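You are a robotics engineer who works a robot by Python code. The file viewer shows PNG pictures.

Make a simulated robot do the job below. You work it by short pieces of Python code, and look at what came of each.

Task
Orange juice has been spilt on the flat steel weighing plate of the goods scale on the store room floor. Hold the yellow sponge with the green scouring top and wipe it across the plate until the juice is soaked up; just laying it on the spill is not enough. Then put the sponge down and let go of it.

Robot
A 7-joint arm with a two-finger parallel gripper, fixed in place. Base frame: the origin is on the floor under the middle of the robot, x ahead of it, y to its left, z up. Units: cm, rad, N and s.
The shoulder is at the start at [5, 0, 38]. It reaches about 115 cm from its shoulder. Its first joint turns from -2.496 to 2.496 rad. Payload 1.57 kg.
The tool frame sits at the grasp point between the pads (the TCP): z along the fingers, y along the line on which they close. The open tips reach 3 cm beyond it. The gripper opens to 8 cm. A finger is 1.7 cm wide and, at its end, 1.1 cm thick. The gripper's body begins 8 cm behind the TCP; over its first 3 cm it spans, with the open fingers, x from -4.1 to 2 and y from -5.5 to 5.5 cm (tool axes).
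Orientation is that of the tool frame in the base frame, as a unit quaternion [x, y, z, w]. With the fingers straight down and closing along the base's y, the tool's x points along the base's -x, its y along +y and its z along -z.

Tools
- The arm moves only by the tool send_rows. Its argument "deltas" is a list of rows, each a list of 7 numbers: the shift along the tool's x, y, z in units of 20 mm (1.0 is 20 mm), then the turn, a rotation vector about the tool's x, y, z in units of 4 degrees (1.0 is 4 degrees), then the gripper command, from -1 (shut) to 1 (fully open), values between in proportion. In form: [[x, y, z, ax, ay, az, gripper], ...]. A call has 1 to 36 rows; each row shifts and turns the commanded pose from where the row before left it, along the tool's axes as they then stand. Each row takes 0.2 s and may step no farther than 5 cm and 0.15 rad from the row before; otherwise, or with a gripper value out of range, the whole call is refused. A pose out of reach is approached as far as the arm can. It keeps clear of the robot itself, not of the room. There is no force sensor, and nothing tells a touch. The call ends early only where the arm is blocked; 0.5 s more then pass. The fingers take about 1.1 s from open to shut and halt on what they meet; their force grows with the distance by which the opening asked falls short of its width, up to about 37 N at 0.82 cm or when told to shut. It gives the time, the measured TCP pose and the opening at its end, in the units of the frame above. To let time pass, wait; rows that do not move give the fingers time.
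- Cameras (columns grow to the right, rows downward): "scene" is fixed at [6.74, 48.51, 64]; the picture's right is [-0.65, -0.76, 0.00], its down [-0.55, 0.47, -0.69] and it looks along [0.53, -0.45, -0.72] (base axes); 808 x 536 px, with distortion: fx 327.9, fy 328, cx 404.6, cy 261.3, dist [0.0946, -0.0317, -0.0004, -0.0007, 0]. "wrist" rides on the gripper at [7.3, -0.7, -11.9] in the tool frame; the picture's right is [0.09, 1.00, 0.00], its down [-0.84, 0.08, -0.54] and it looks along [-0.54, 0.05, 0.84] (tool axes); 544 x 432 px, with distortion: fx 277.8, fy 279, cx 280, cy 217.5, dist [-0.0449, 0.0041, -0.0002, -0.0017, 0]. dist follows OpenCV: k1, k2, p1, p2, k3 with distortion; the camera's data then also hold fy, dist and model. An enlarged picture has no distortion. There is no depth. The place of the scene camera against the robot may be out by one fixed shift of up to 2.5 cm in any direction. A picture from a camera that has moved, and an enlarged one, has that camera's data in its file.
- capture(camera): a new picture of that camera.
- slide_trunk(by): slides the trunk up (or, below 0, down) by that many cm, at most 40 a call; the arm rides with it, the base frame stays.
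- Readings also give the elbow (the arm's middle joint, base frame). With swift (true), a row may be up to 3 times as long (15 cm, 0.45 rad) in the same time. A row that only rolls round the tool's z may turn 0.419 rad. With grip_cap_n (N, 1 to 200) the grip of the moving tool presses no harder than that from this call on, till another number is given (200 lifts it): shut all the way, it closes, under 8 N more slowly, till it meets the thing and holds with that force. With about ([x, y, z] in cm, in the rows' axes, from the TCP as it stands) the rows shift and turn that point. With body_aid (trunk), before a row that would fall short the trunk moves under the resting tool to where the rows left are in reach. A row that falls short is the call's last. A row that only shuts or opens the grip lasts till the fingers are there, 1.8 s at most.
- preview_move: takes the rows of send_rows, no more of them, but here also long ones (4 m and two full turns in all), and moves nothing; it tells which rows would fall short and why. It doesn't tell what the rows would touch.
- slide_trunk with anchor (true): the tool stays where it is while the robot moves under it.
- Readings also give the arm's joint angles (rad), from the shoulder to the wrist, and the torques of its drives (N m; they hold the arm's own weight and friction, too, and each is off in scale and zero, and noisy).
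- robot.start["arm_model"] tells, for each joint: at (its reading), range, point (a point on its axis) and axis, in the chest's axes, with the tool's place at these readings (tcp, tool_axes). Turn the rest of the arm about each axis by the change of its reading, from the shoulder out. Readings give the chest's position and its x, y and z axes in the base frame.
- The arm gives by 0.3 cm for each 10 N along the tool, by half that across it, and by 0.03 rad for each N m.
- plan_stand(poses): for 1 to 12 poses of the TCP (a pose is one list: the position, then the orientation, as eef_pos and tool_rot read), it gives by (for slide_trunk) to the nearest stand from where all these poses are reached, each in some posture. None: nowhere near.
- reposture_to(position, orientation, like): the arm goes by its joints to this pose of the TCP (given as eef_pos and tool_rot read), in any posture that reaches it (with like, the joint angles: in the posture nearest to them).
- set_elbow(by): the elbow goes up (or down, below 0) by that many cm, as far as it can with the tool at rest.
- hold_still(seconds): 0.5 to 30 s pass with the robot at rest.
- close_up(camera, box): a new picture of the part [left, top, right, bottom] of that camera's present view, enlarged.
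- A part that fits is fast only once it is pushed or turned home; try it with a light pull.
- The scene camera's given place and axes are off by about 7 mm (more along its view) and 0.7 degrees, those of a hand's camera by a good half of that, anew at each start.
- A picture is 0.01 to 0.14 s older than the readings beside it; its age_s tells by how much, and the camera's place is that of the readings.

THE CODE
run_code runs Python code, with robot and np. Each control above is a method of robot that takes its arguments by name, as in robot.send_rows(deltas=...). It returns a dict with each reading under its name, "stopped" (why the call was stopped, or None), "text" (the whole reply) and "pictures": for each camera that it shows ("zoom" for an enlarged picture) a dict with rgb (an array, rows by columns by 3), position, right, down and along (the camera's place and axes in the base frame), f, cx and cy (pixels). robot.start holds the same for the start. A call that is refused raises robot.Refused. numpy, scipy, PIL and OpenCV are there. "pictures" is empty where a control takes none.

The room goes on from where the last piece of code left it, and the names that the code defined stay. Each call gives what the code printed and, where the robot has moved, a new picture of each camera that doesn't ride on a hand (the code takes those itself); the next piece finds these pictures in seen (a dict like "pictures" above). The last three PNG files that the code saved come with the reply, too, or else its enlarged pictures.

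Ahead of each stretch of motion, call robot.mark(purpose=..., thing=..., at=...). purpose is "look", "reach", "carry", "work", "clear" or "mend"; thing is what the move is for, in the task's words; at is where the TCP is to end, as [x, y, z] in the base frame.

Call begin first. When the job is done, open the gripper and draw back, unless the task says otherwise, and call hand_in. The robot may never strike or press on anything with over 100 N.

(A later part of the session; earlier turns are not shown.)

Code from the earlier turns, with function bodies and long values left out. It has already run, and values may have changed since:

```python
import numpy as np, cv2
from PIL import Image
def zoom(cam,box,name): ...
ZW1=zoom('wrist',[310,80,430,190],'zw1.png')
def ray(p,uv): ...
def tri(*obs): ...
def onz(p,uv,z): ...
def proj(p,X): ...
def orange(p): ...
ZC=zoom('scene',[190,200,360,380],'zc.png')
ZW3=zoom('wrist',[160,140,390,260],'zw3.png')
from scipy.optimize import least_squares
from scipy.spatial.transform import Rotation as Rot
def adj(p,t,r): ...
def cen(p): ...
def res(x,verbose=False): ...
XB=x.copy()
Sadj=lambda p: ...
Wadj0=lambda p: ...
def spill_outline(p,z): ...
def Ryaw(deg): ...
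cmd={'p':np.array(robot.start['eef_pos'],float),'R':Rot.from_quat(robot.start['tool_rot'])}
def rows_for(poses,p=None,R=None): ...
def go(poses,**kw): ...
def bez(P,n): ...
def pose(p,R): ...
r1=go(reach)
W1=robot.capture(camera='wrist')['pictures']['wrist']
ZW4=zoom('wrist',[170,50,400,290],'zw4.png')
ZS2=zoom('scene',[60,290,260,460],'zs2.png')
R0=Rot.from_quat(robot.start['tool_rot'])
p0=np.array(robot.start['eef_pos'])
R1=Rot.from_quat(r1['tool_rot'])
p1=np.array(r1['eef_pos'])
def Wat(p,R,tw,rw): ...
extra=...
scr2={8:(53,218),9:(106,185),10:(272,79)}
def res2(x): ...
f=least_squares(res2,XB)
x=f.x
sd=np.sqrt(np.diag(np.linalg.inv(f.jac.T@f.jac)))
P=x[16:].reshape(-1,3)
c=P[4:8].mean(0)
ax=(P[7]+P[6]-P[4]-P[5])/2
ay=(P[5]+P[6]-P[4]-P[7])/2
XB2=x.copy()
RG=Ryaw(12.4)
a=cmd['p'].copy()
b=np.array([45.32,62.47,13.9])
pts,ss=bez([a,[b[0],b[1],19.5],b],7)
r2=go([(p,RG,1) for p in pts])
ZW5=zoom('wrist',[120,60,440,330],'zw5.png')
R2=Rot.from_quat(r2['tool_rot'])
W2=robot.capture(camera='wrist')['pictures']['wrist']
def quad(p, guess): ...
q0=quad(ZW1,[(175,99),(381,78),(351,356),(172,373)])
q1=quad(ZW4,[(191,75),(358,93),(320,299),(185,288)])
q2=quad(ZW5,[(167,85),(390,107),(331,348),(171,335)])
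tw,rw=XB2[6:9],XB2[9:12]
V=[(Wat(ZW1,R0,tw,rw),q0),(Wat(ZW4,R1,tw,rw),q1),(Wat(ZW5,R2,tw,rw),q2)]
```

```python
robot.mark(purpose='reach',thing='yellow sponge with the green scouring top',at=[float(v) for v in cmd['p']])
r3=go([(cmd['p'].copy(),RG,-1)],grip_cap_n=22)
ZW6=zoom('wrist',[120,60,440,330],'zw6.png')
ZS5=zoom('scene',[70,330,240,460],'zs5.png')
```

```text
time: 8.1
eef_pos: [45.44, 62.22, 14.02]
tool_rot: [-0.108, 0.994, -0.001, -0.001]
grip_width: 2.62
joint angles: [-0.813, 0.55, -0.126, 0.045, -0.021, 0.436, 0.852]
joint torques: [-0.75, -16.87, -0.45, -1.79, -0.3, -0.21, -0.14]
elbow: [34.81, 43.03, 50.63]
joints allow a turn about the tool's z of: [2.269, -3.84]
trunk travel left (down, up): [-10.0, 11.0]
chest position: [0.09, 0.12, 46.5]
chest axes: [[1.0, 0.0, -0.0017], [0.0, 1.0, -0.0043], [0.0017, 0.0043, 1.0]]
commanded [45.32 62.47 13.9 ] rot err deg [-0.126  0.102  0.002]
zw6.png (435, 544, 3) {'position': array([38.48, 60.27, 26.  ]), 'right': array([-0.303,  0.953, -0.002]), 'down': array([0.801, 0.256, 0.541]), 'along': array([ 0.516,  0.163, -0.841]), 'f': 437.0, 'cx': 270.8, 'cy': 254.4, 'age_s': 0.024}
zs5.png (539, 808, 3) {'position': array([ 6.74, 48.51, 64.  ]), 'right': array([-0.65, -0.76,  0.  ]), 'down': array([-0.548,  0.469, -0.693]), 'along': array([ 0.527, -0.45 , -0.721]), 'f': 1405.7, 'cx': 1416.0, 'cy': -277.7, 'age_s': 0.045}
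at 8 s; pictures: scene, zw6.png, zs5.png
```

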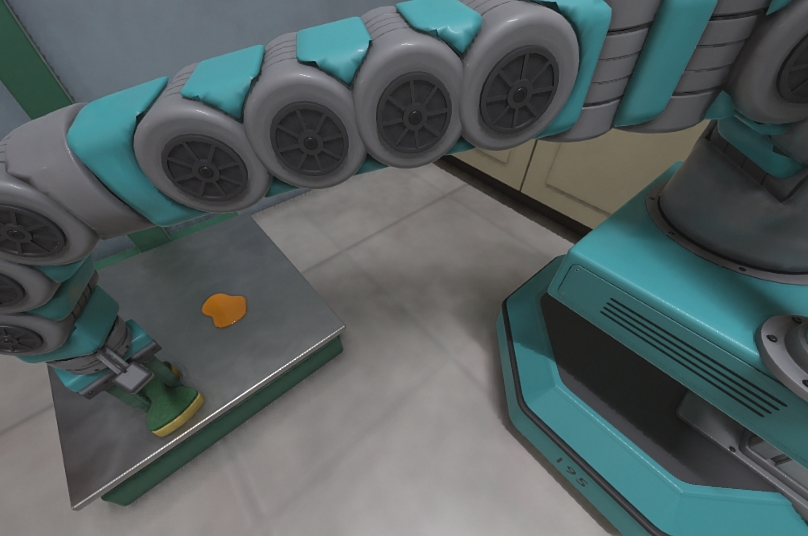

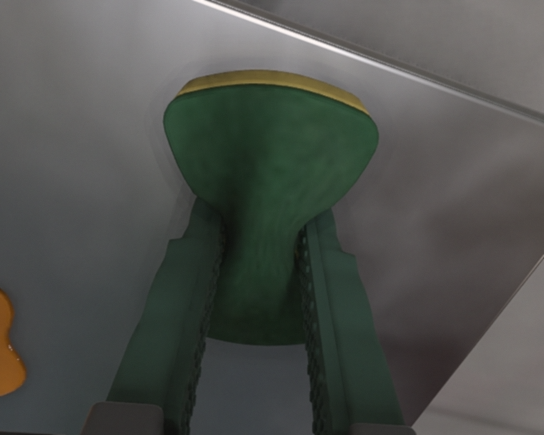

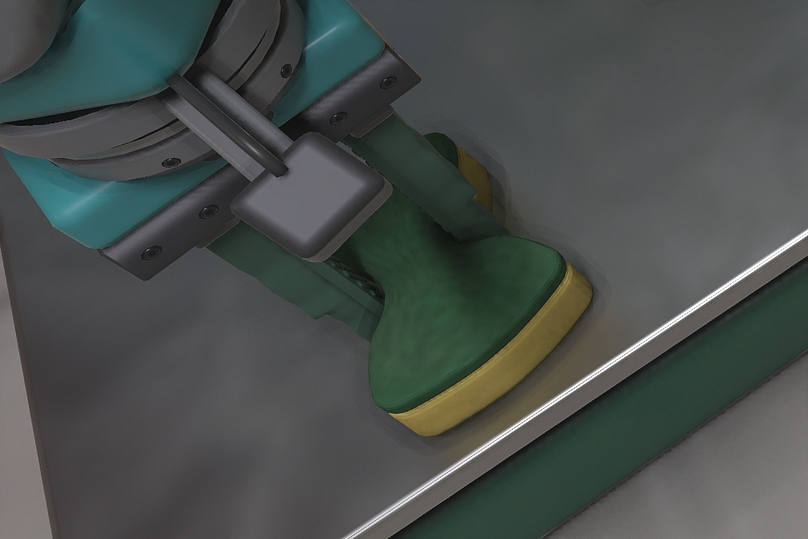

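```python
Sadj=lambda p:adj(p,XB2[0:3],XB2[3:6])
O=spill_outline(Wat(ZW3,R0,tw,rw),9.85);O2=spill_outline(Sadj(ZC),9.85)
u=np.array([.70,-.714,0]);n=np.array([.714,.70,0])
for o in(O,O2):print(o.min(0),o.max(0),(o@u).min(),(o@u).max(),(o@n).min(),(o@n).max())
nc=((O@n).min()+(O@n).max())/2+.15;uc=((O@u).min()+(O@u).max())/2
ZWIPE=13.4
def UN(a,b,z=ZWIPE):return (uc+a)*u+(nc+b)*n+np.array([0,0,z])
print(UN(0,0),UN(9,0),UN(-9,0))
a=cmd['p'].copy()
pts,ss=bez([a,UN(-11,0),UN(-8,0),UN(9,0)],20)
stroke=[]
for i,p in enumerate(pts):
    p=p.copy();p[2]=13.9+(ZWIPE-13.9)*np.clip((i-1)/4,0,1)
    stroke.append((p,RG,[-.2,-.05,0][min(i,2)]))
pv=robot.preview_move(deltas=rows_for(stroke))['text'];print(pv)
if 'every row' in pv:
    robot.mark(purpose='work',thing='wipe the orange juice off the weighing plate with the sponge',at=[float(v) for v in stroke[-1][0]])
    r4=go(stroke)
    W3=robot.capture(camera='wrist')['pictures']['wrist']
    Image.fromarray(W3['rgb']).resize((1088,864),Image.LANCZOS).save('w3.png')
    ZS6=zoom('scene',[130,230,340,400],'zs6.png')
```

```text
[52.96 46.39  9.85] [61.69 53.35  9.85] 0.2325400000000042 7.59514 71.65213999999999 80.09133999999999
[53.13 46.46  9.85] [61.99 53.49  9.85] 0.26655999999999735 7.689919999999998 71.84463999999998 80.38673999999999
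[57.019 50.421 13.4  ] [63.319 43.995 13.4  ] [50.719 56.847 13.4  ]
every row is in reach
time: 12.3
eef_pos: [63.24, 44.02, 13.65]
tool_rot: [-0.108, 0.994, -0.001, -0.002]
grip_width: 4.22
joint angles: [-0.571, 0.524, -0.051, 0.094, 0.0, 0.396, 0.456]
joint torques: [0.48, -12.2, 1.93, -0.11, -0.64, 0.57, -0.15]
elbow: [47.22, 31.06, 52.26]
joints allow a turn about the tool's z of: [2.618, -3.491]
trunk travel left (down, up): [-10.0, 11.0]
chest position: [0.12, 0.07, 46.5]
chest axes: [[1.0, 0.0, -0.0024], [0.0, 1.0, -0.0032], [0.0024, 0.0032, 1.0]]
commanded [63.319 43.995 13.4  ] rot err deg [-0.139  0.215  0.002]
zs6.png (539, 808, 3) {'position': array([ 6.74, 48.51, 64.  ]), 'right': array([-0.65, -0.76,  0.  ]), 'down': array([-0.548,  0.469, -0.693]), 'along': array([ 0.527, -0.45 , -0.721]), 'f': 1055.4, 'cx': 927.0, 'cy': 100.2, 'age_s': 0.1}
at 13 s; pictures: scene, w3.png, zs6.png
```

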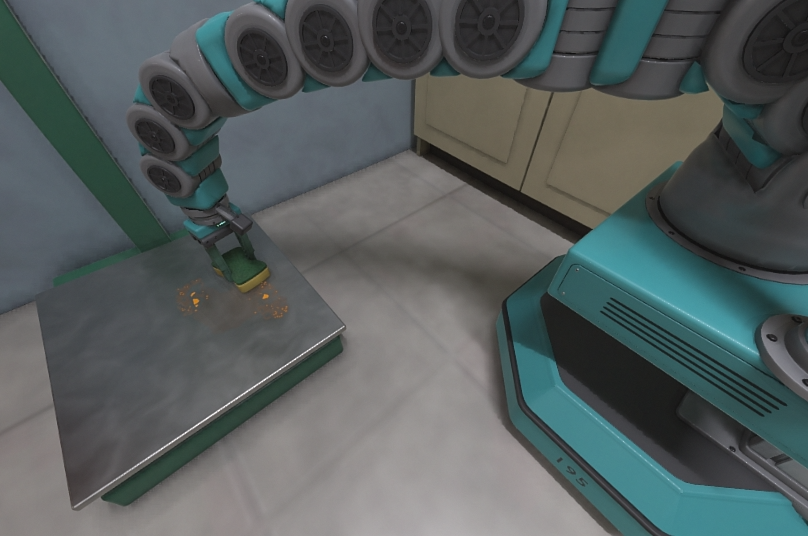

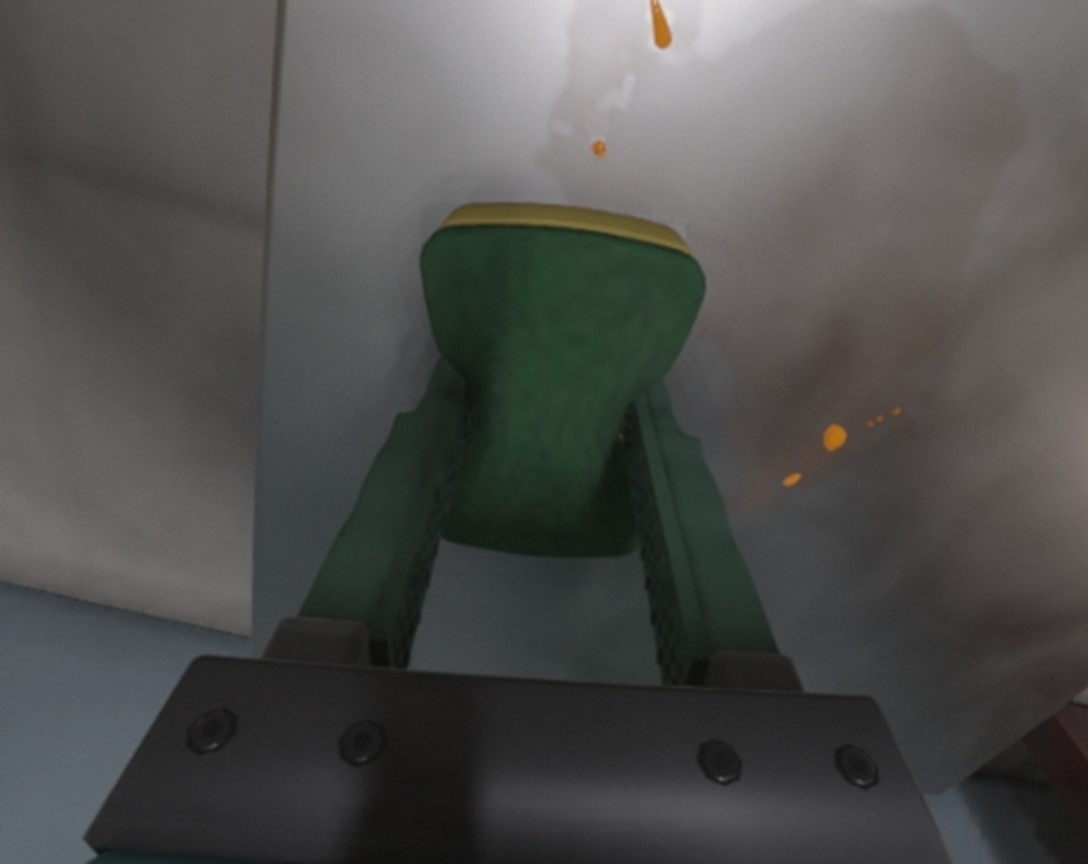

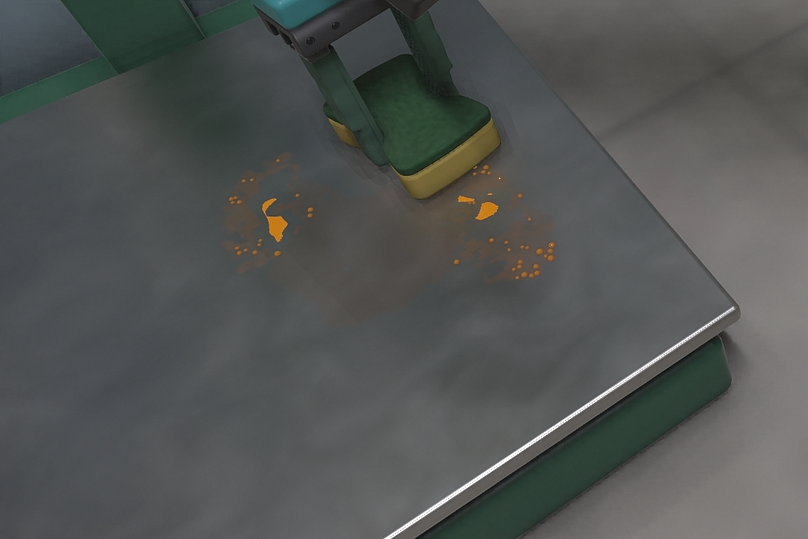

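```python
def topview(p,z=9.8,x0=38,x1=74,y0=33,y1=69,k=24):
    xs=np.arange(x1,x0,-1/k);ys=np.arange(y1,y0,-1/k)
    X,Y=np.meshgrid(xs,ys,indexing='ij');D=np.stack([X,Y,np.full_like(X,z)],-1)-p['position']
    c=np.stack([D@p['right'],D@p['down'],D@p['along']],-1);xn=c[...,0]/c[...,2];yn=c[...,1]/c[...,2]
    if 'dist' in p:
        k1,k2,pa,pb,k3=p['dist'];r=xn**2+yn**2;s=1+k1*r+k2*r*r
        xn,yn=xn*s+2*pa*xn*yn+pb*(r+2*xn*xn),yn*s+pa*(r+2*yn*yn)+2*pb*xn*yn
    im=cv2.remap(p['rgb'],(p['cx']+p['f']*xn).astype('f4'),(p['cy']+p.get('fy',p['f'])*yn).astype('f4'),cv2.INTER_CUBIC)
    im=np.clip(im*1.4,0,255).astype(np.uint8)
    for a in range(40,x1,5):
        cv2.line(im,(0,(x1-a)*k),(14,(x1-a)*k),(255,255,255));cv2.putText(im,f'x{a}',(16,(x1-a)*k+4),0,.45,(255,255,255))
        for b in range(35,y1,5):cv2.drawMarker(im,((y1-b)*k,(x1-a)*k),(0,255,255),0,6)
    for b in range(35,y1,5):cv2.putText(im,f'y{b}',((y1-b)*k-12,14),0,.45,(255,255,255))
    return im
ZS7=zoom('scene',[160,255,310,350],'zs7.png')
W4=robot.capture(camera='wrist')['pictures']['wrist']
R4=Rot.from_quat(r4['tool_rot'])
Image.fromarray(topview(Sadj(ZS7))).save('t_s.png');Image.fromarray(topview(Wat(W4,R4,tw,rw))).save('t_w.png')
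```

```text
zs7.png (539, 808, 3) {'position': array([ 6.74, 48.51, 64.  ]), 'right': array([-0.65, -0.76,  0.  ]), 'down': array([-0.548,  0.469, -0.693]), 'along': array([ 0.527, -0.45 , -0.721]), 'f': 1871.7, 'cx': 1340.2, 'cy': 37.3, 'age_s': 0.064}
at 17 s; pictures: zs7.png, t_s.png, t_w.png
```

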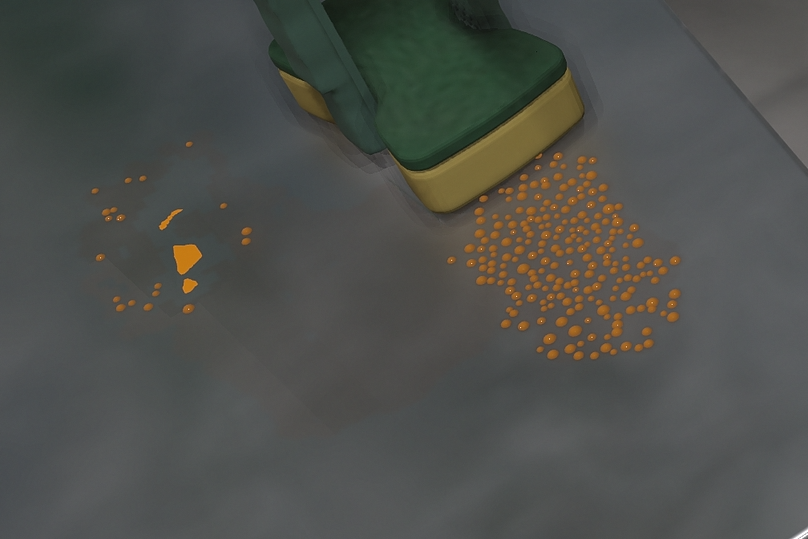

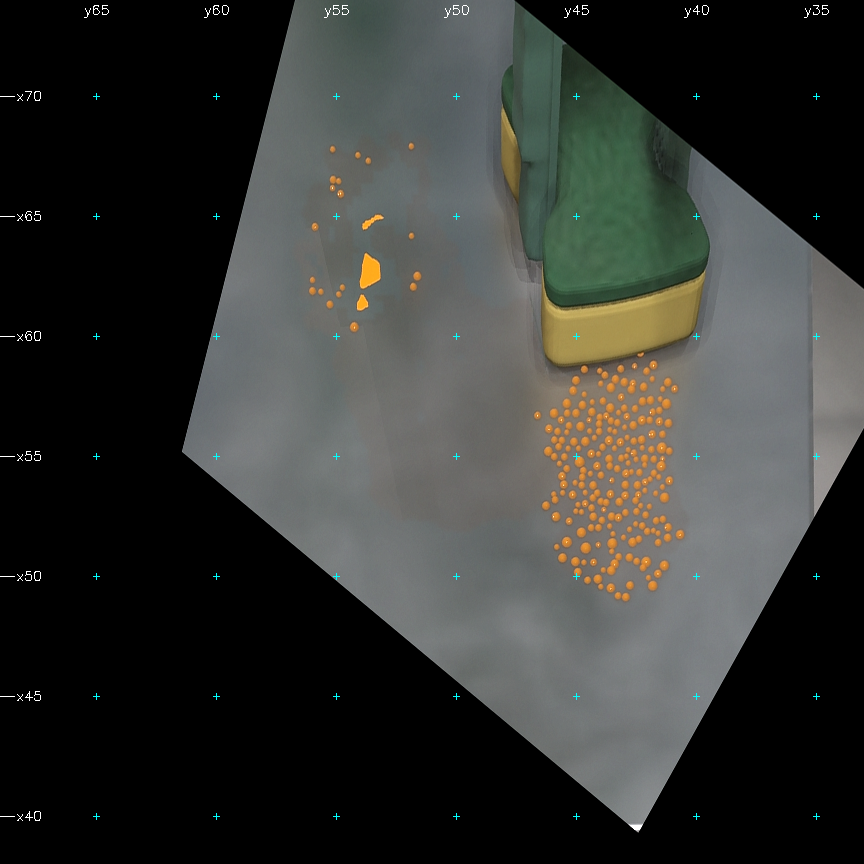

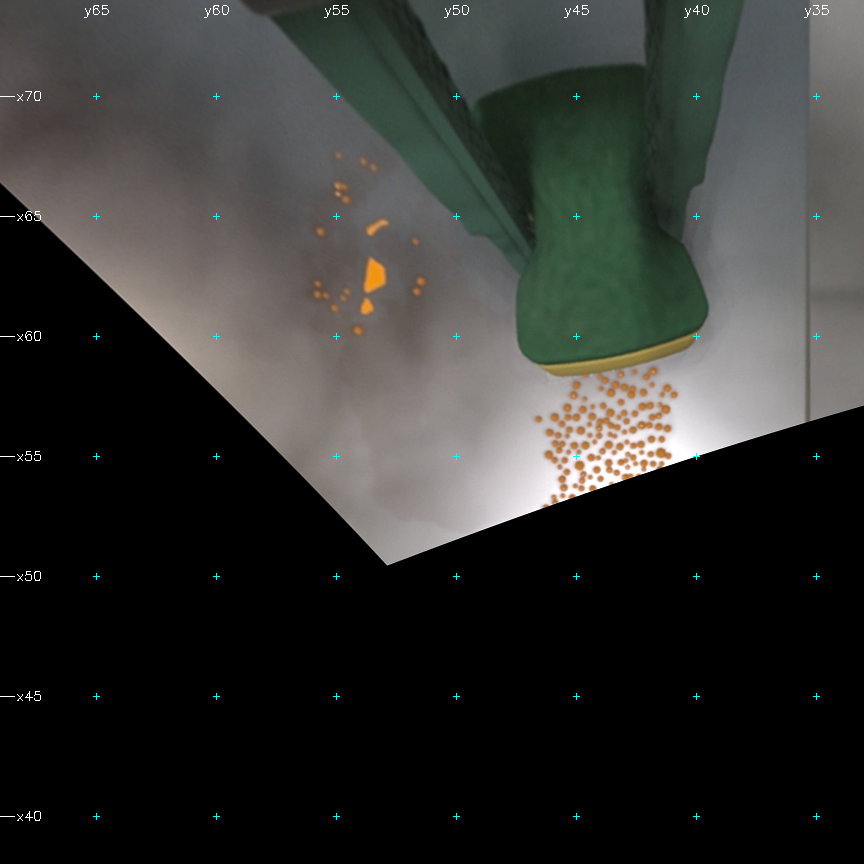

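```python
def polar(r,az,z=ZWIPE):return np.array([5+r*np.cos(np.radians(az)),r*np.sin(np.radians(az)),z])
def Rlean(yaw,lean,az=None):
    az=yaw if az is None else az
    t=np.array([np.sin(np.radians(az)),-np.cos(np.radians(az)),0])
    return Rot.from_rotvec(t*np.radians(lean))*Ryaw(yaw)
print(Rlean(42,10).apply([0,0,1]))
def drops(p,z=9.8):
    h=cv2.cvtColor(p['rgb'],cv2.COLOR_RGB2HSV)
    m=((h[...,0]>7)&(h[...,0]<20)&(h[...,1]>120)&(h[...,2]>90))
    n_,l,st,c=cv2.connectedComponentsWithStats(m.astype(np.uint8))
    return np.array([[*onz(p,c[k],z)[:2],st[k,4]] for k in range(1,n_) if st[k,4]>4])
D=drops(Sadj(ZS7));B=D[D[:,1]>50]
print(np.c_[B,np.hypot(B[:,0]-5,B[:,1]),np.degrees(np.arctan2(B[:,1],B[:,0]-5))])
for lean in(0,2,4,6,8,12):
    out=[]
    for r in(76.5,77,77.5,78,78.5,79,80,81,82):
        t=robot.preview_move(deltas=rows_for([(polar(74,41),Rlean(41,lean),0),(polar(r,41),Rlean(41,lean),0)]))['text']
        s=robot.plan_stand(poses=[pose(polar(r,41),Rlean(41,lean))])['text']
        out.append((r,'ok' if 'every row' in t else 'no',s[4:]))
    print(lean,out)
```

```text
[ 0.129  0.116 -0.985]
[[ 67.92   51.88   20.     81.55   39.507]
 [ 67.31   53.68   23.     82.244  40.745]
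 [ 67.55   54.11   26.     82.707  40.862]
 [ 67.78   55.16   23.     83.57   41.303]
 [ 64.2    51.87   25.     78.709  41.224]
 [ 66.41   55.07   96.     82.486  41.884]
 [ 64.79   53.55  150.     80.265  41.849]
 [ 65.93   54.82   38.     81.962  41.978]
 [ 62.51   51.63   59.     77.286  41.916]
 [ 62.06   51.8    47.     77.065  42.234]
 [ 62.68   53.61  629.     78.747  42.906]
 [ 64.56   55.89   41.     81.677  43.179]
 [ 61.38   53.93  172.     78.02   43.728]
 [ 62.03   54.75   26.     79.057  43.831]
 [ 61.75   54.9    24.     78.959  44.051]
 [ 62.34   55.99   26.     80.142  44.318]
 [ 61.86   55.64   26.     79.554  44.379]
 [ 61.89   55.99   43.     79.821  44.543]
 [ 61.33   55.27   44.     78.917  44.456]
 [ 60.39   54.26   74.     77.538  44.41 ]]
0 [(76.5, 'ok', '-10.0'), (77, 'no', '-10.0'), (77.5, 'no', 'None'), (78, 'no', 'None'), (78.5, 'no', 'None'), (79, 'no', 'None'), (80, 'no', 'None'), (81, 'no', 'None'), (82, 'no', 'None')]
2 [(76.5, 'ok', '0.0'), (77, 'ok', '0.0'), (77.5, 'ok', '-10.0'), (78, 'no', '-10.0'), (78.5, 'no', 'None'), (79, 'no', 'None'), (80, 'no', 'None'), (81, 'no', 'None'), (82, 'no', 'None')]
4 [(76.5, 'ok', '0.0'), (77, 'ok', '0.0'), (77.5, 'ok', '0.0'), (78, 'ok', '0.0'), (78.5, 'ok', '-10.0'), (79, 'no', '-10.0'), (80, 'no', 'None'), (81, 'no', 'None'), (82, 'no', 'None')]
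6 [(76.5, 'ok', '0.0'), (77, 'ok', '0.0'), (77.5, 'ok', '0.0'), (78, 'ok', '0.0'), (78.5, 'ok', '0.0'), (79, 'ok', '0.0'), (80, 'no', '-10.0'), (81, 'no', 'None'), (82, 'no', 'None')]
8 [(76.5, 'ok', '0.0'), (77, 'ok', '0.0'), (77.5, 'ok', '0.0'), (78, 'ok', '0.0'), (78.5, 'ok', '0.0'), (79, 'ok', '0.0'), (80, 'ok', '0.0'), (81, 'no', '-10.0'), (82, 'no', 'None')]
12 [(76.5, 'ok', '0.0'), (77, 'ok', '0.0'), (77.5, 'ok', '0.0'), (78, 'ok', '0.0'), (78.5, 'ok', '0.0'), (79, 'ok', '0.0'), (80, 'ok', '0.0'), (81, 'ok', '0.0'), (82, 'ok', '-10.0')]
at 17 s; pictures: scene
```

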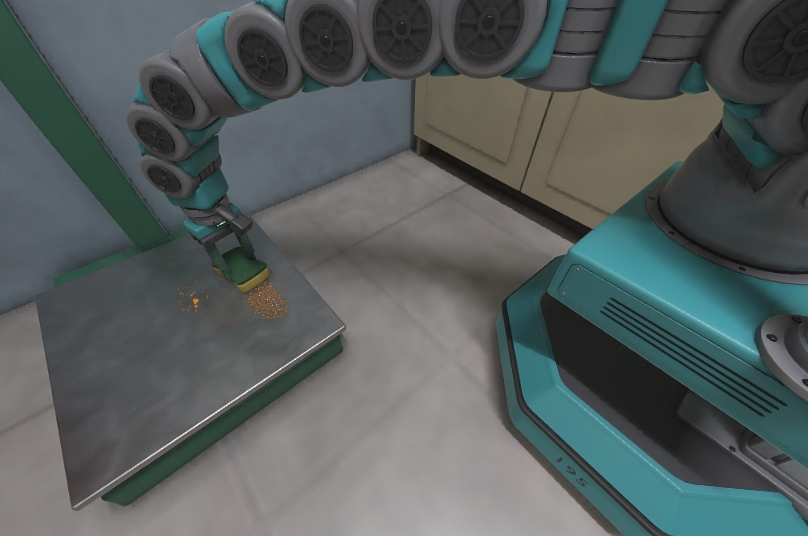

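```python
from scipy.interpolate import CubicSpline,PchipInterpolator
def path(W,n,ease=.15):
    # W rows: x,y,z,yaw,lean,grip
    W=np.array(W,float);d=np.r_[0,np.cumsum(np.linalg.norm(np.diff(W[:,:3],axis=0),axis=1))]
    cs=CubicSpline(d,W[:,:2],bc_type='natural');pc=PchipInterpolator(d,W[:,2:])
    t=np.linspace(0,d[-1],600);L=np.r_[0,np.cumsum(np.linalg.norm(np.diff(np.c_[cs(t),pc(t)[:,0]],axis=0),axis=1))]
    m=(np.arange(n)+.5)/n;v=np.minimum(1,np.minimum(m,1-m)/ease+.15);s=np.cumsum(v)/v.sum()*L[-1]
    tt=np.interp(s,L,t);print('length',L[-1].round(1),'max step',(v.max()/v.sum()*L[-1]).round(2))
    return [(np.r_[cs(a),pc(a)[0]],Rlean(pc(a)[1],pc(a)[2]),float(np.clip(pc(a)[3],-1,1))) for a in tt]
Z=ZWIPE
e=polar(79.6,36)
W=[[*cmd['p'],12.4,0,0],[57,43.4,Z,12.4,0,0],[51.5,43.2,Z,12.4,0,0],[50,45,Z,12.4,0,0],[52.5,47.8,Z,14,0,0],[58,48.5,Z,23,0,0],[64,47.2,Z,33,3.5,0],[*e,36,8,0]]
st2=path(W,36,.1)
print(np.array([p for p,_,_ in st2])[::3])
pv=robot.preview_move(deltas=rows_for(st2))['text'];print(pv)
def look(tag,r):
    global ZSl,Wl
    ZSl=robot.close_up(camera='scene',box=[140,245,320,365])['pictures']['zoom']
    Wl=robot.capture(camera='wrist')['pictures']['wrist']
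    Image.fromarray(ZSl['rgb']).save(f'zs_{tag}.png')
    Image.fromarray(topview(Sadj(ZSl))).save(f'ts_{tag}.png')
    Image.fromarray(Wl['rgb']).resize((1088,864),Image.LANCZOS).save(f'w_{tag}.png')
if 'every row' in pv:
    robot.mark(purpose='work',thing='wipe the orange juice off the weighing plate with the sponge',at=[float(v) for v in st2[-1][0]])
    r5=go(st2);look('5',r5)
```

```text
length 35.6 max step 1.07
[[63.012 43.986 13.4  ]
 [60.445 43.874 13.4  ]
 [57.278 43.459 13.4  ]
 [54.155 42.785 13.4  ]
 [51.111 43.45  13.4  ]
 [50.351 46.16  13.4  ]
 [52.925 47.995 13.4  ]
 [56.034 48.646 13.4  ]
 [59.203 48.281 13.4  ]
 [62.314 47.546 13.4  ]
 [65.462 47.003 13.4  ]
 [68.487 46.817 13.4  ]]
every row is in reach
time: 24.3
eef_pos: [69.49, 46.67, 13.63]
tool_rot: [-0.308, 0.949, 0.019, 0.065]
grip_width: 4.21
joint angles: [-0.545, 0.592, -0.058, -0.023, -0.028, 0.438, 0.031]
joint torques: [-0.17, -10.69, 0.75, -2.95, -0.45, 1.1, -0.09]
elbow: [48.26, 30.68, 46.68]
joints allow a turn about the tool's z of: [2.967, -2.967]
trunk travel left (down, up): [-10.0, 11.0]
chest position: [0.2, 0.17, 45.84]
chest axes: [[1.0, -0.0004, -0.0025], [0.0004, 1.0, -0.0032], [0.0025, 0.0032, 1.0]]
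commanded [69.398 46.788 13.4  ] rot err deg [-0.324  0.058 -0.054]
at 24 s; pictures: scene, zs_5.png, ts_5.png, w_5.png
```

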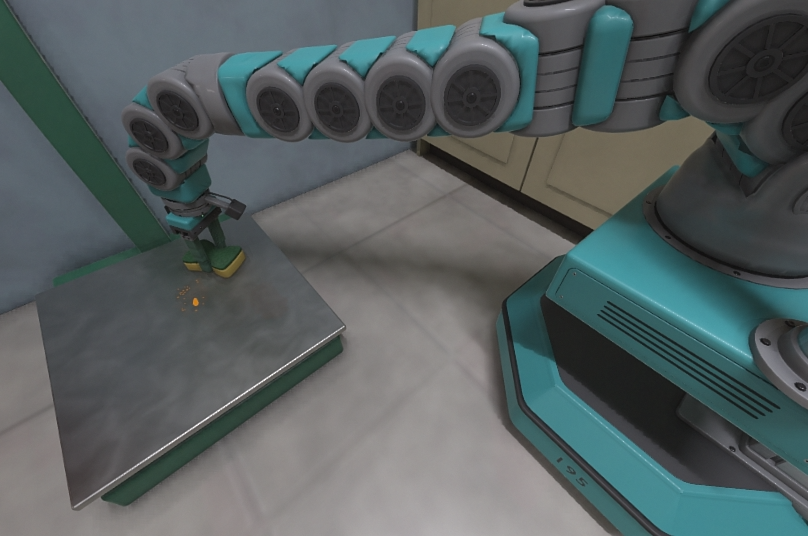

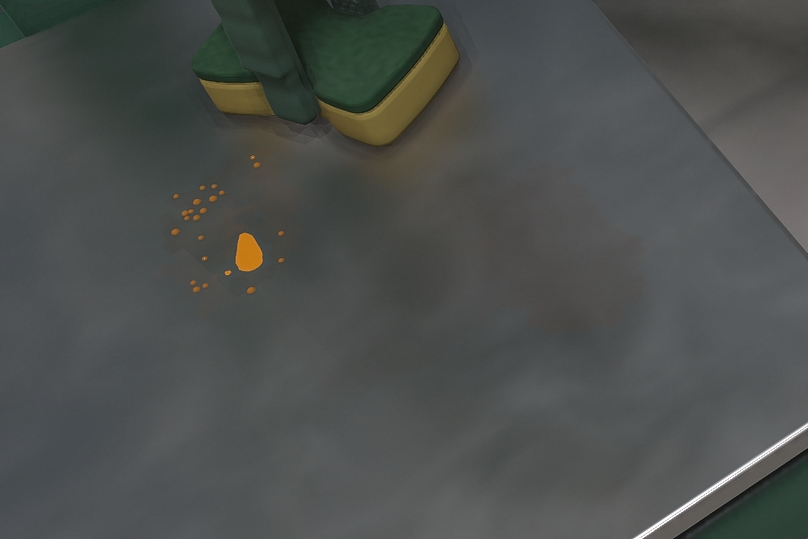

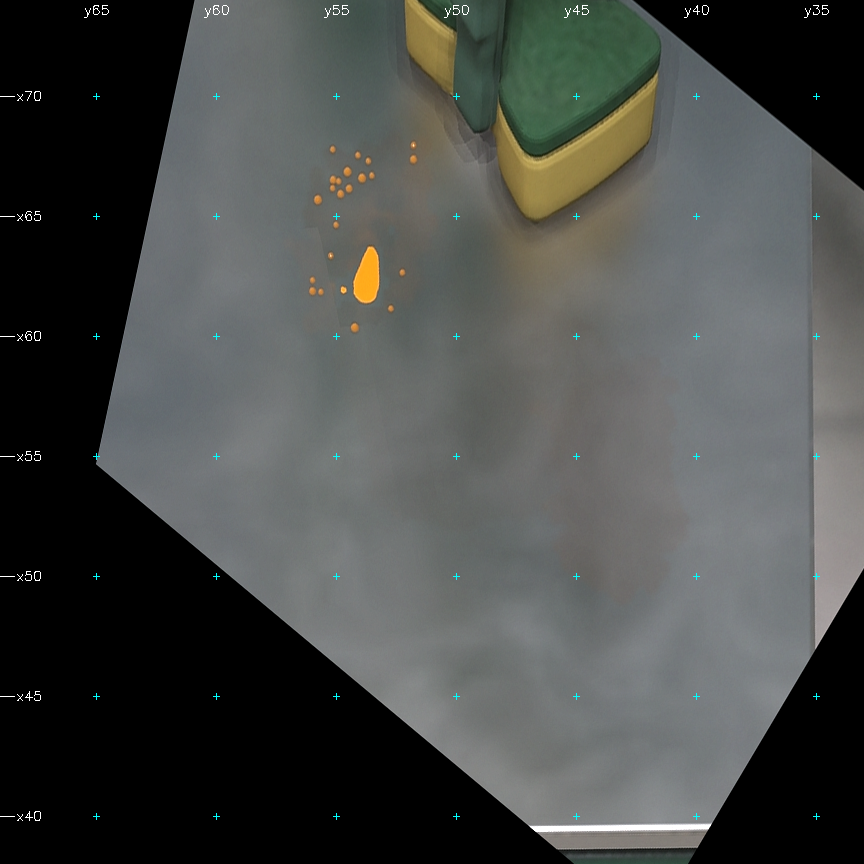

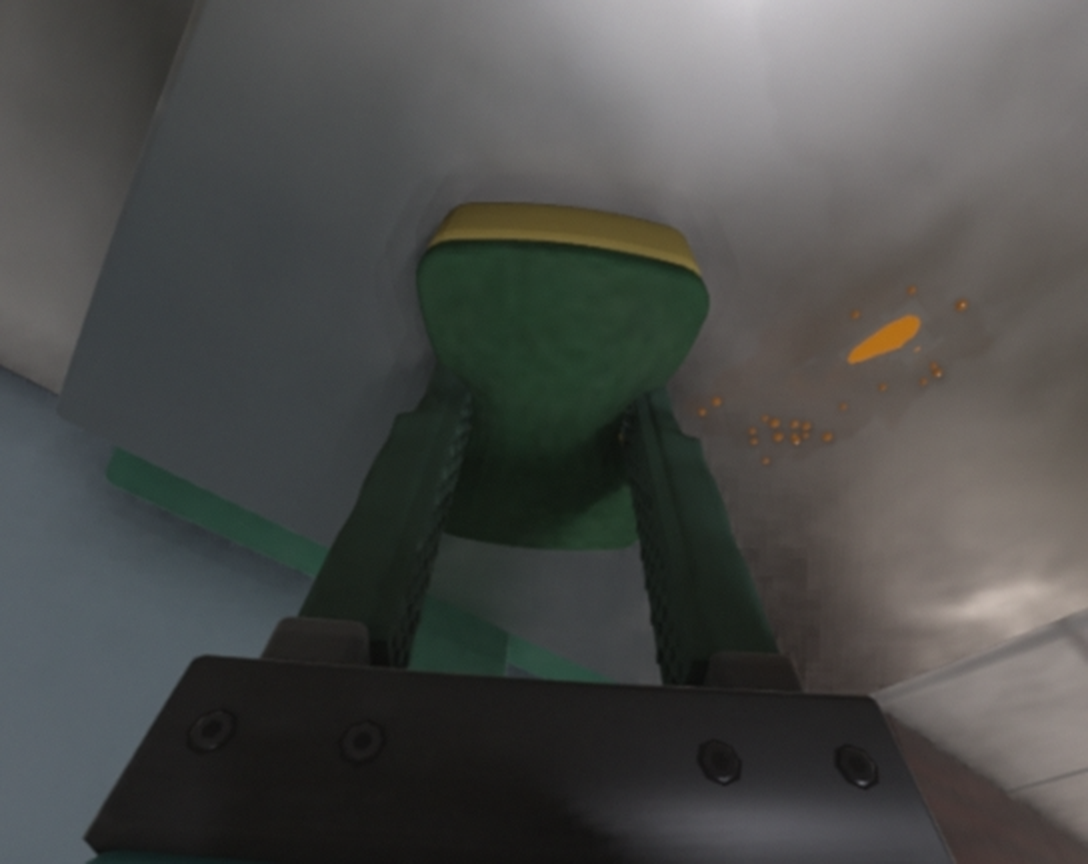

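```python
W=[[*polar(79.6+min(a-36,3)*.07,a),a,8,0] for a in(36,39,42,45,48)]
st3=path(W,22,.12)
pv=robot.preview_move(deltas=rows_for(st3))['text'];print(pv)
if 'every row' in pv:
    robot.mark(purpose='work',thing='wipe the orange juice off the weighing plate with the sponge',at=[float(v) for v in st3[-1][0]])
    r6=go(st3);look('6',r6)
```

```text
length 16.7 max step 0.83
every row is in reach
time: 29.8
eef_pos: [58.56, 59.13, 13.64]
tool_rot: [-0.406, 0.911, 0.025, 0.065]
grip_width: 4.2
joint angles: [-0.773, 0.59, -0.044, -0.023, -0.028, 0.44, 0.026]
joint torques: [-0.85, -12.79, -1.79, -0.01, 0.25, 0.6, -0.05]
elbow: [40.72, 39.02, 47.01]
joints allow a turn about the tool's z of: [2.967, -2.967]
trunk travel left (down, up): [-9.3, 11.7]
chest position: [0.14, 0.1, 45.49]
chest axes: [[1.0, 0.0, -0.002], [0.0, 1.0, -0.0039], [0.002, 0.0039, 1.0]]
commanded [58.403 59.31  13.4  ] rot err deg [-0.294 -0.293  0.013]
at 30 s; pictures: scene, zs_6.png, ts_6.png, w_6.png
```

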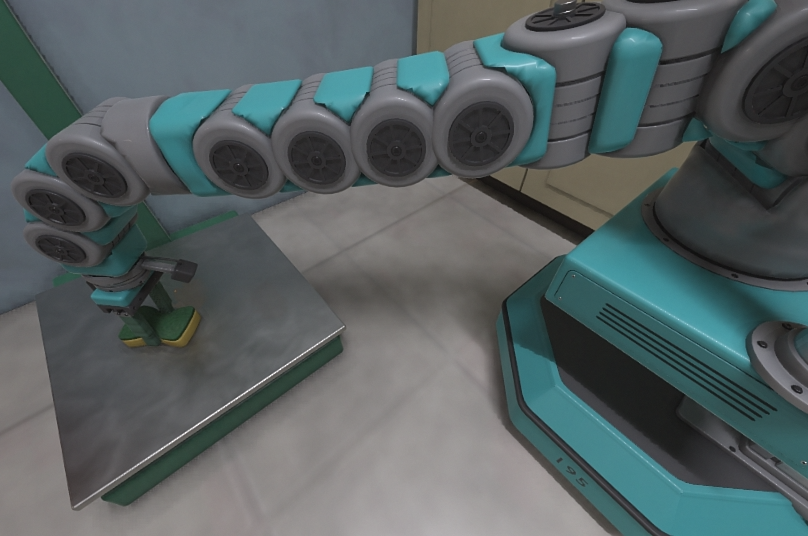

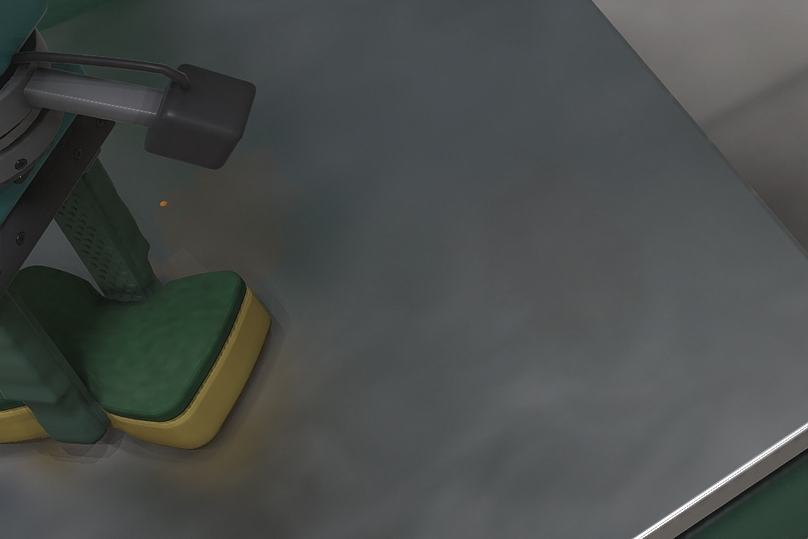

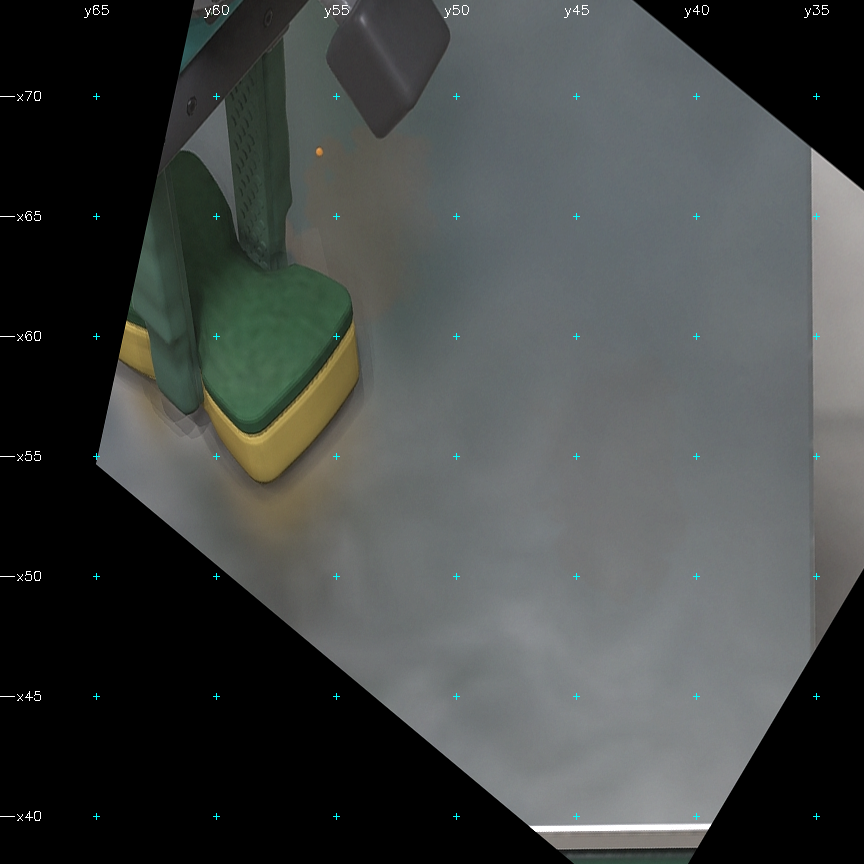

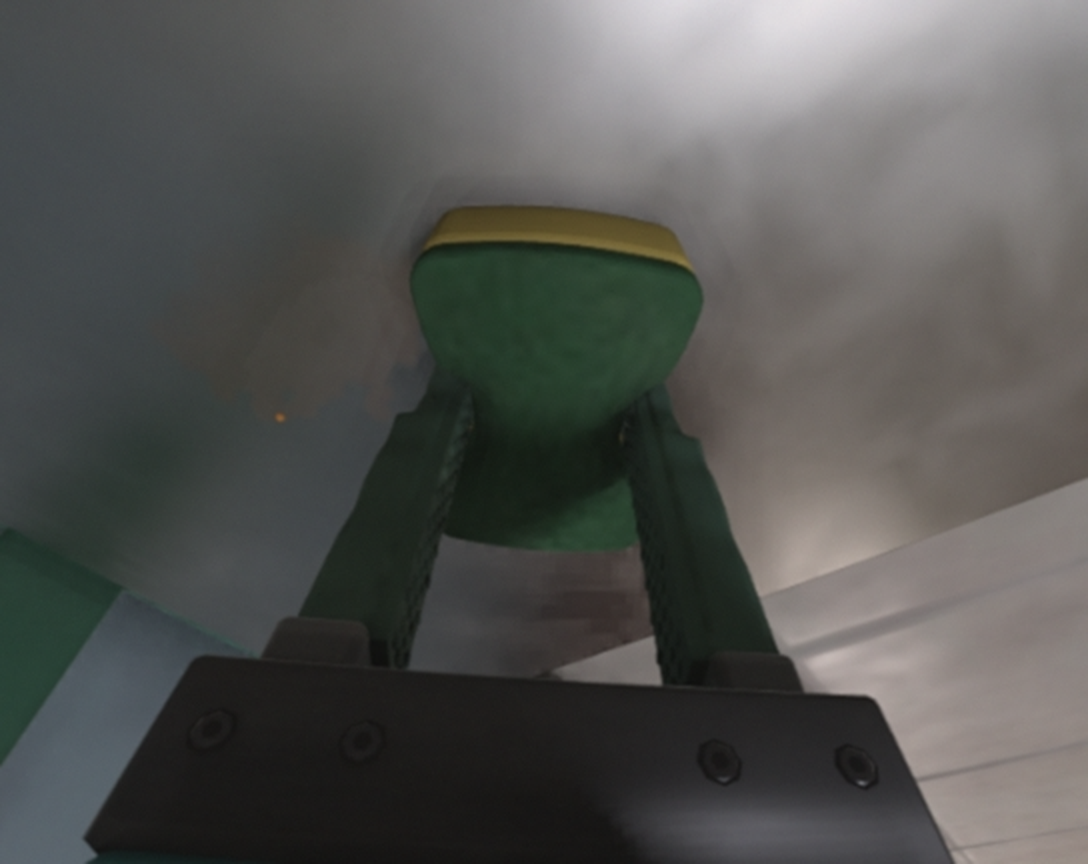

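```python
W=[[*cmd['p'],48,8,0],[*polar(80.9,45),45,11,0],[*polar(81.2,42),42,11.5,0],[*polar(80.6,39.3),39.5,10.5,0],[*polar(77,37.8),34,6,0],[59.5,44.2,Z,22,1,0],[53,43.4,Z,12.4,0,0]]
st4=path(W,32,.1)
print(np.array([[*p[:2],np.hypot(p[0]-5,p[1])] for p,_,_ in st4])[::2])
pv=robot.preview_move(deltas=rows_for(st4))['text'];print(pv)
if 'every row' in pv:
    robot.mark(purpose='work',thing='wipe the orange juice off the weighing plate with the sponge',at=[float(v) for v in st4[-1][0]])
    r7=go(st4);look('7',r7)
```

```text
length 30.5 max step 1.03
[[58.686 59.173 79.898]
 [60.109 58.46  80.34 ]
 [61.881 57.427 80.829]
 [63.5   56.167 81.099]
 [64.968 54.732 81.19 ]
 [66.333 53.2   81.191]
 [67.301 51.406 80.772]
 [67.172 49.387 79.401]
 [66.182 47.599 77.517]
 [64.71  46.178 75.483]
 [62.921 45.179 73.457]
 [60.976 44.529 71.527]
 [58.968 44.102 69.696]
 [56.938 43.797 67.939]
 [54.898 43.572 66.244]
 [53.313 43.427 64.962]]
every row is in reach
time: 36.5
eef_pos: [52.95, 43.26, 13.53]
tool_rot: [-0.108, 0.994, -0.002, 0.001]
grip_width: 4.2
joint angles: [-0.799, 0.424, 0.052, 0.271, -0.047, 0.262, 0.513]
joint torques: [-0.91, -9.61, -0.24, 2.65, 0.0, 2.17, -0.08]
elbow: [41.36, 33.02, 58.19]
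joints allow a turn about the tool's z of: [2.793, -3.491]
trunk travel left (down, up): [-9.3, 11.7]
chest position: [0.13, 0.07, 45.49]
chest axes: [[1.0, 0.0, -0.0018], [0.0, 1.0, -0.0033], [0.0018, 0.0033, 1.0]]
commanded [53.  43.4 13.4] rot err deg [-0.215 -0.139  0.002]
at 37 s; pictures: scene, zs_7.png, ts_7.png, w_7.png
```

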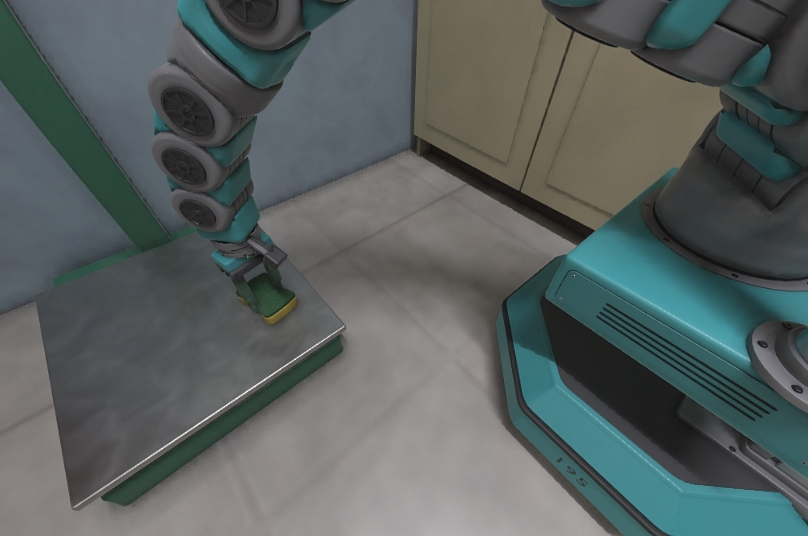

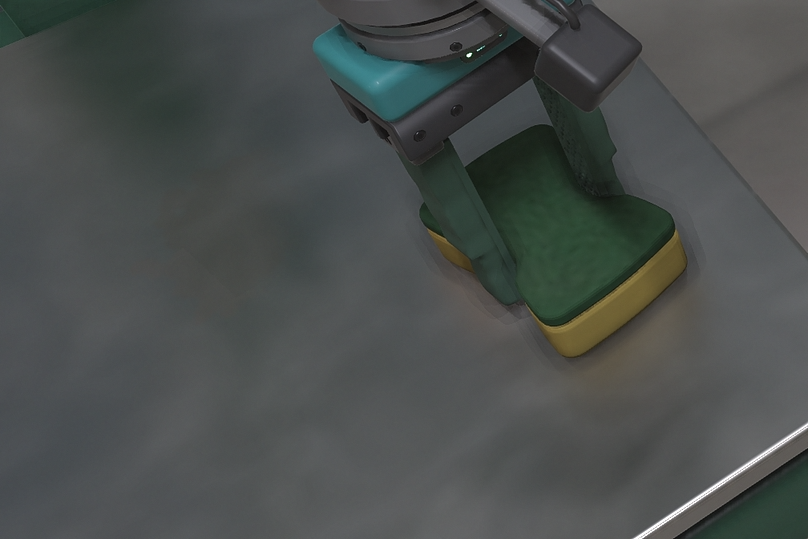

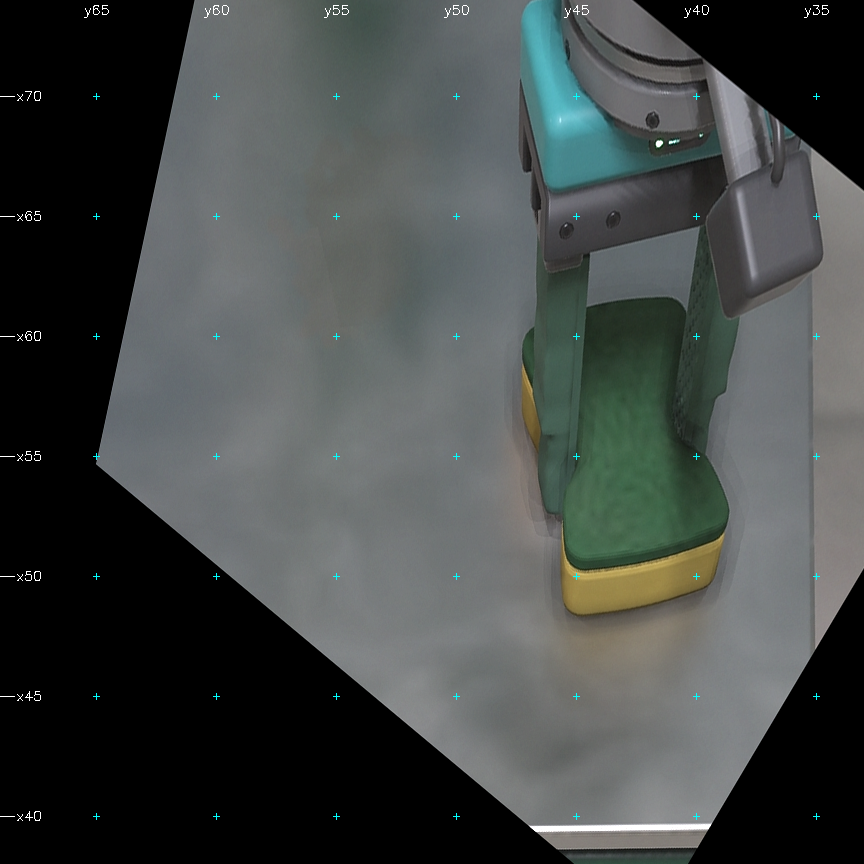

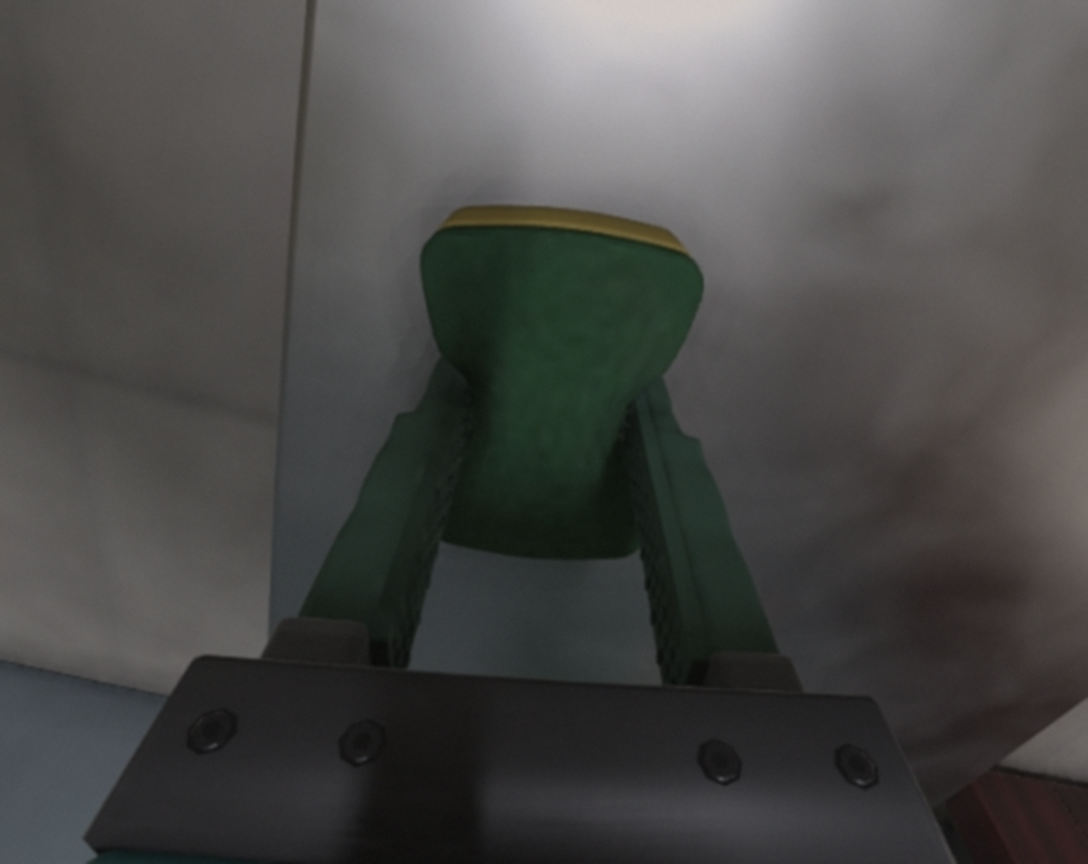

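```python
a=cmd['p'].copy();b=np.array([45.7,62.4,13.8])
pts,ss=bez([a,a+[0,0.5,5],b+[0,-0.5,5],b],13)
carry=[(p,RG,0) for p in pts]
pv=robot.preview_move(deltas=rows_for(carry))['text'];print(pv)
if 'every row' in pv:
    robot.mark(purpose='carry',thing='yellow sponge with the green scouring top',at=[float(v) for v in b])
    r8=go(carry)
    ZA=zoom('scene',[150,215,350,365],'za.png')
    ZB=zoom('scene',[20,190,370,520],'zb.png')
    Wl=robot.capture(camera='wrist')['pictures']['wrist']
    Image.fromarray(Wl['rgb']).resize((1088,864),Image.LANCZOS).save('w8.png')
```

```text
every row is in reach
time: 39.6
eef_pos: [45.64, 62.21, 14.09]
tool_rot: [-0.109, 0.994, -0.002, 0.0]
grip_width: 4.2
joint angles: [-1.004, 0.538, 0.007, 0.061, 0.0, 0.428, 0.771]
joint torques: [-0.26, -16.48, -0.39, -2.69, 0.0, 0.03, -0.19]
elbow: [33.88, 44.54, 51.03]
joints allow a turn about the tool's z of: [2.269, -3.84]
trunk travel left (down, up): [-9.3, 11.7]
chest position: [-0.08, 0.33, 45.74]
chest axes: [[1.0, 0.0, -0.0016], [0.0, 1.0, -0.0044], [0.0016, 0.0044, 1.0]]
commanded [45.7 62.4 13.8] rot err deg [-0.228 -0.025  0.116]
za.png (539, 808, 3) {'position': array([ 6.74, 48.51, 64.  ]), 'right': array([-0.65, -0.76,  0.  ]), 'down': array([-0.548,  0.469, -0.693]), 'along': array([ 0.527, -0.45 , -0.721]), 'f': 1189.0, 'cx': 943.7, 'cy': 166.8, 'age_s': 0.089}
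zb.png (539, 808, 3) {'position': array([ 6.74, 48.51, 64.  ]), 'right': array([-0.65, -0.76,  0.  ]), 'down': array([-0.548,  0.469, -0.693]), 'along': array([ 0.527, -0.45 , -0.721]), 'f': 554.1, 'cx': 670.1, 'cy': 119.7, 'age_s': 0.089}
at 40 s; pictures: scene, za.png, zb.png, w8.png
```

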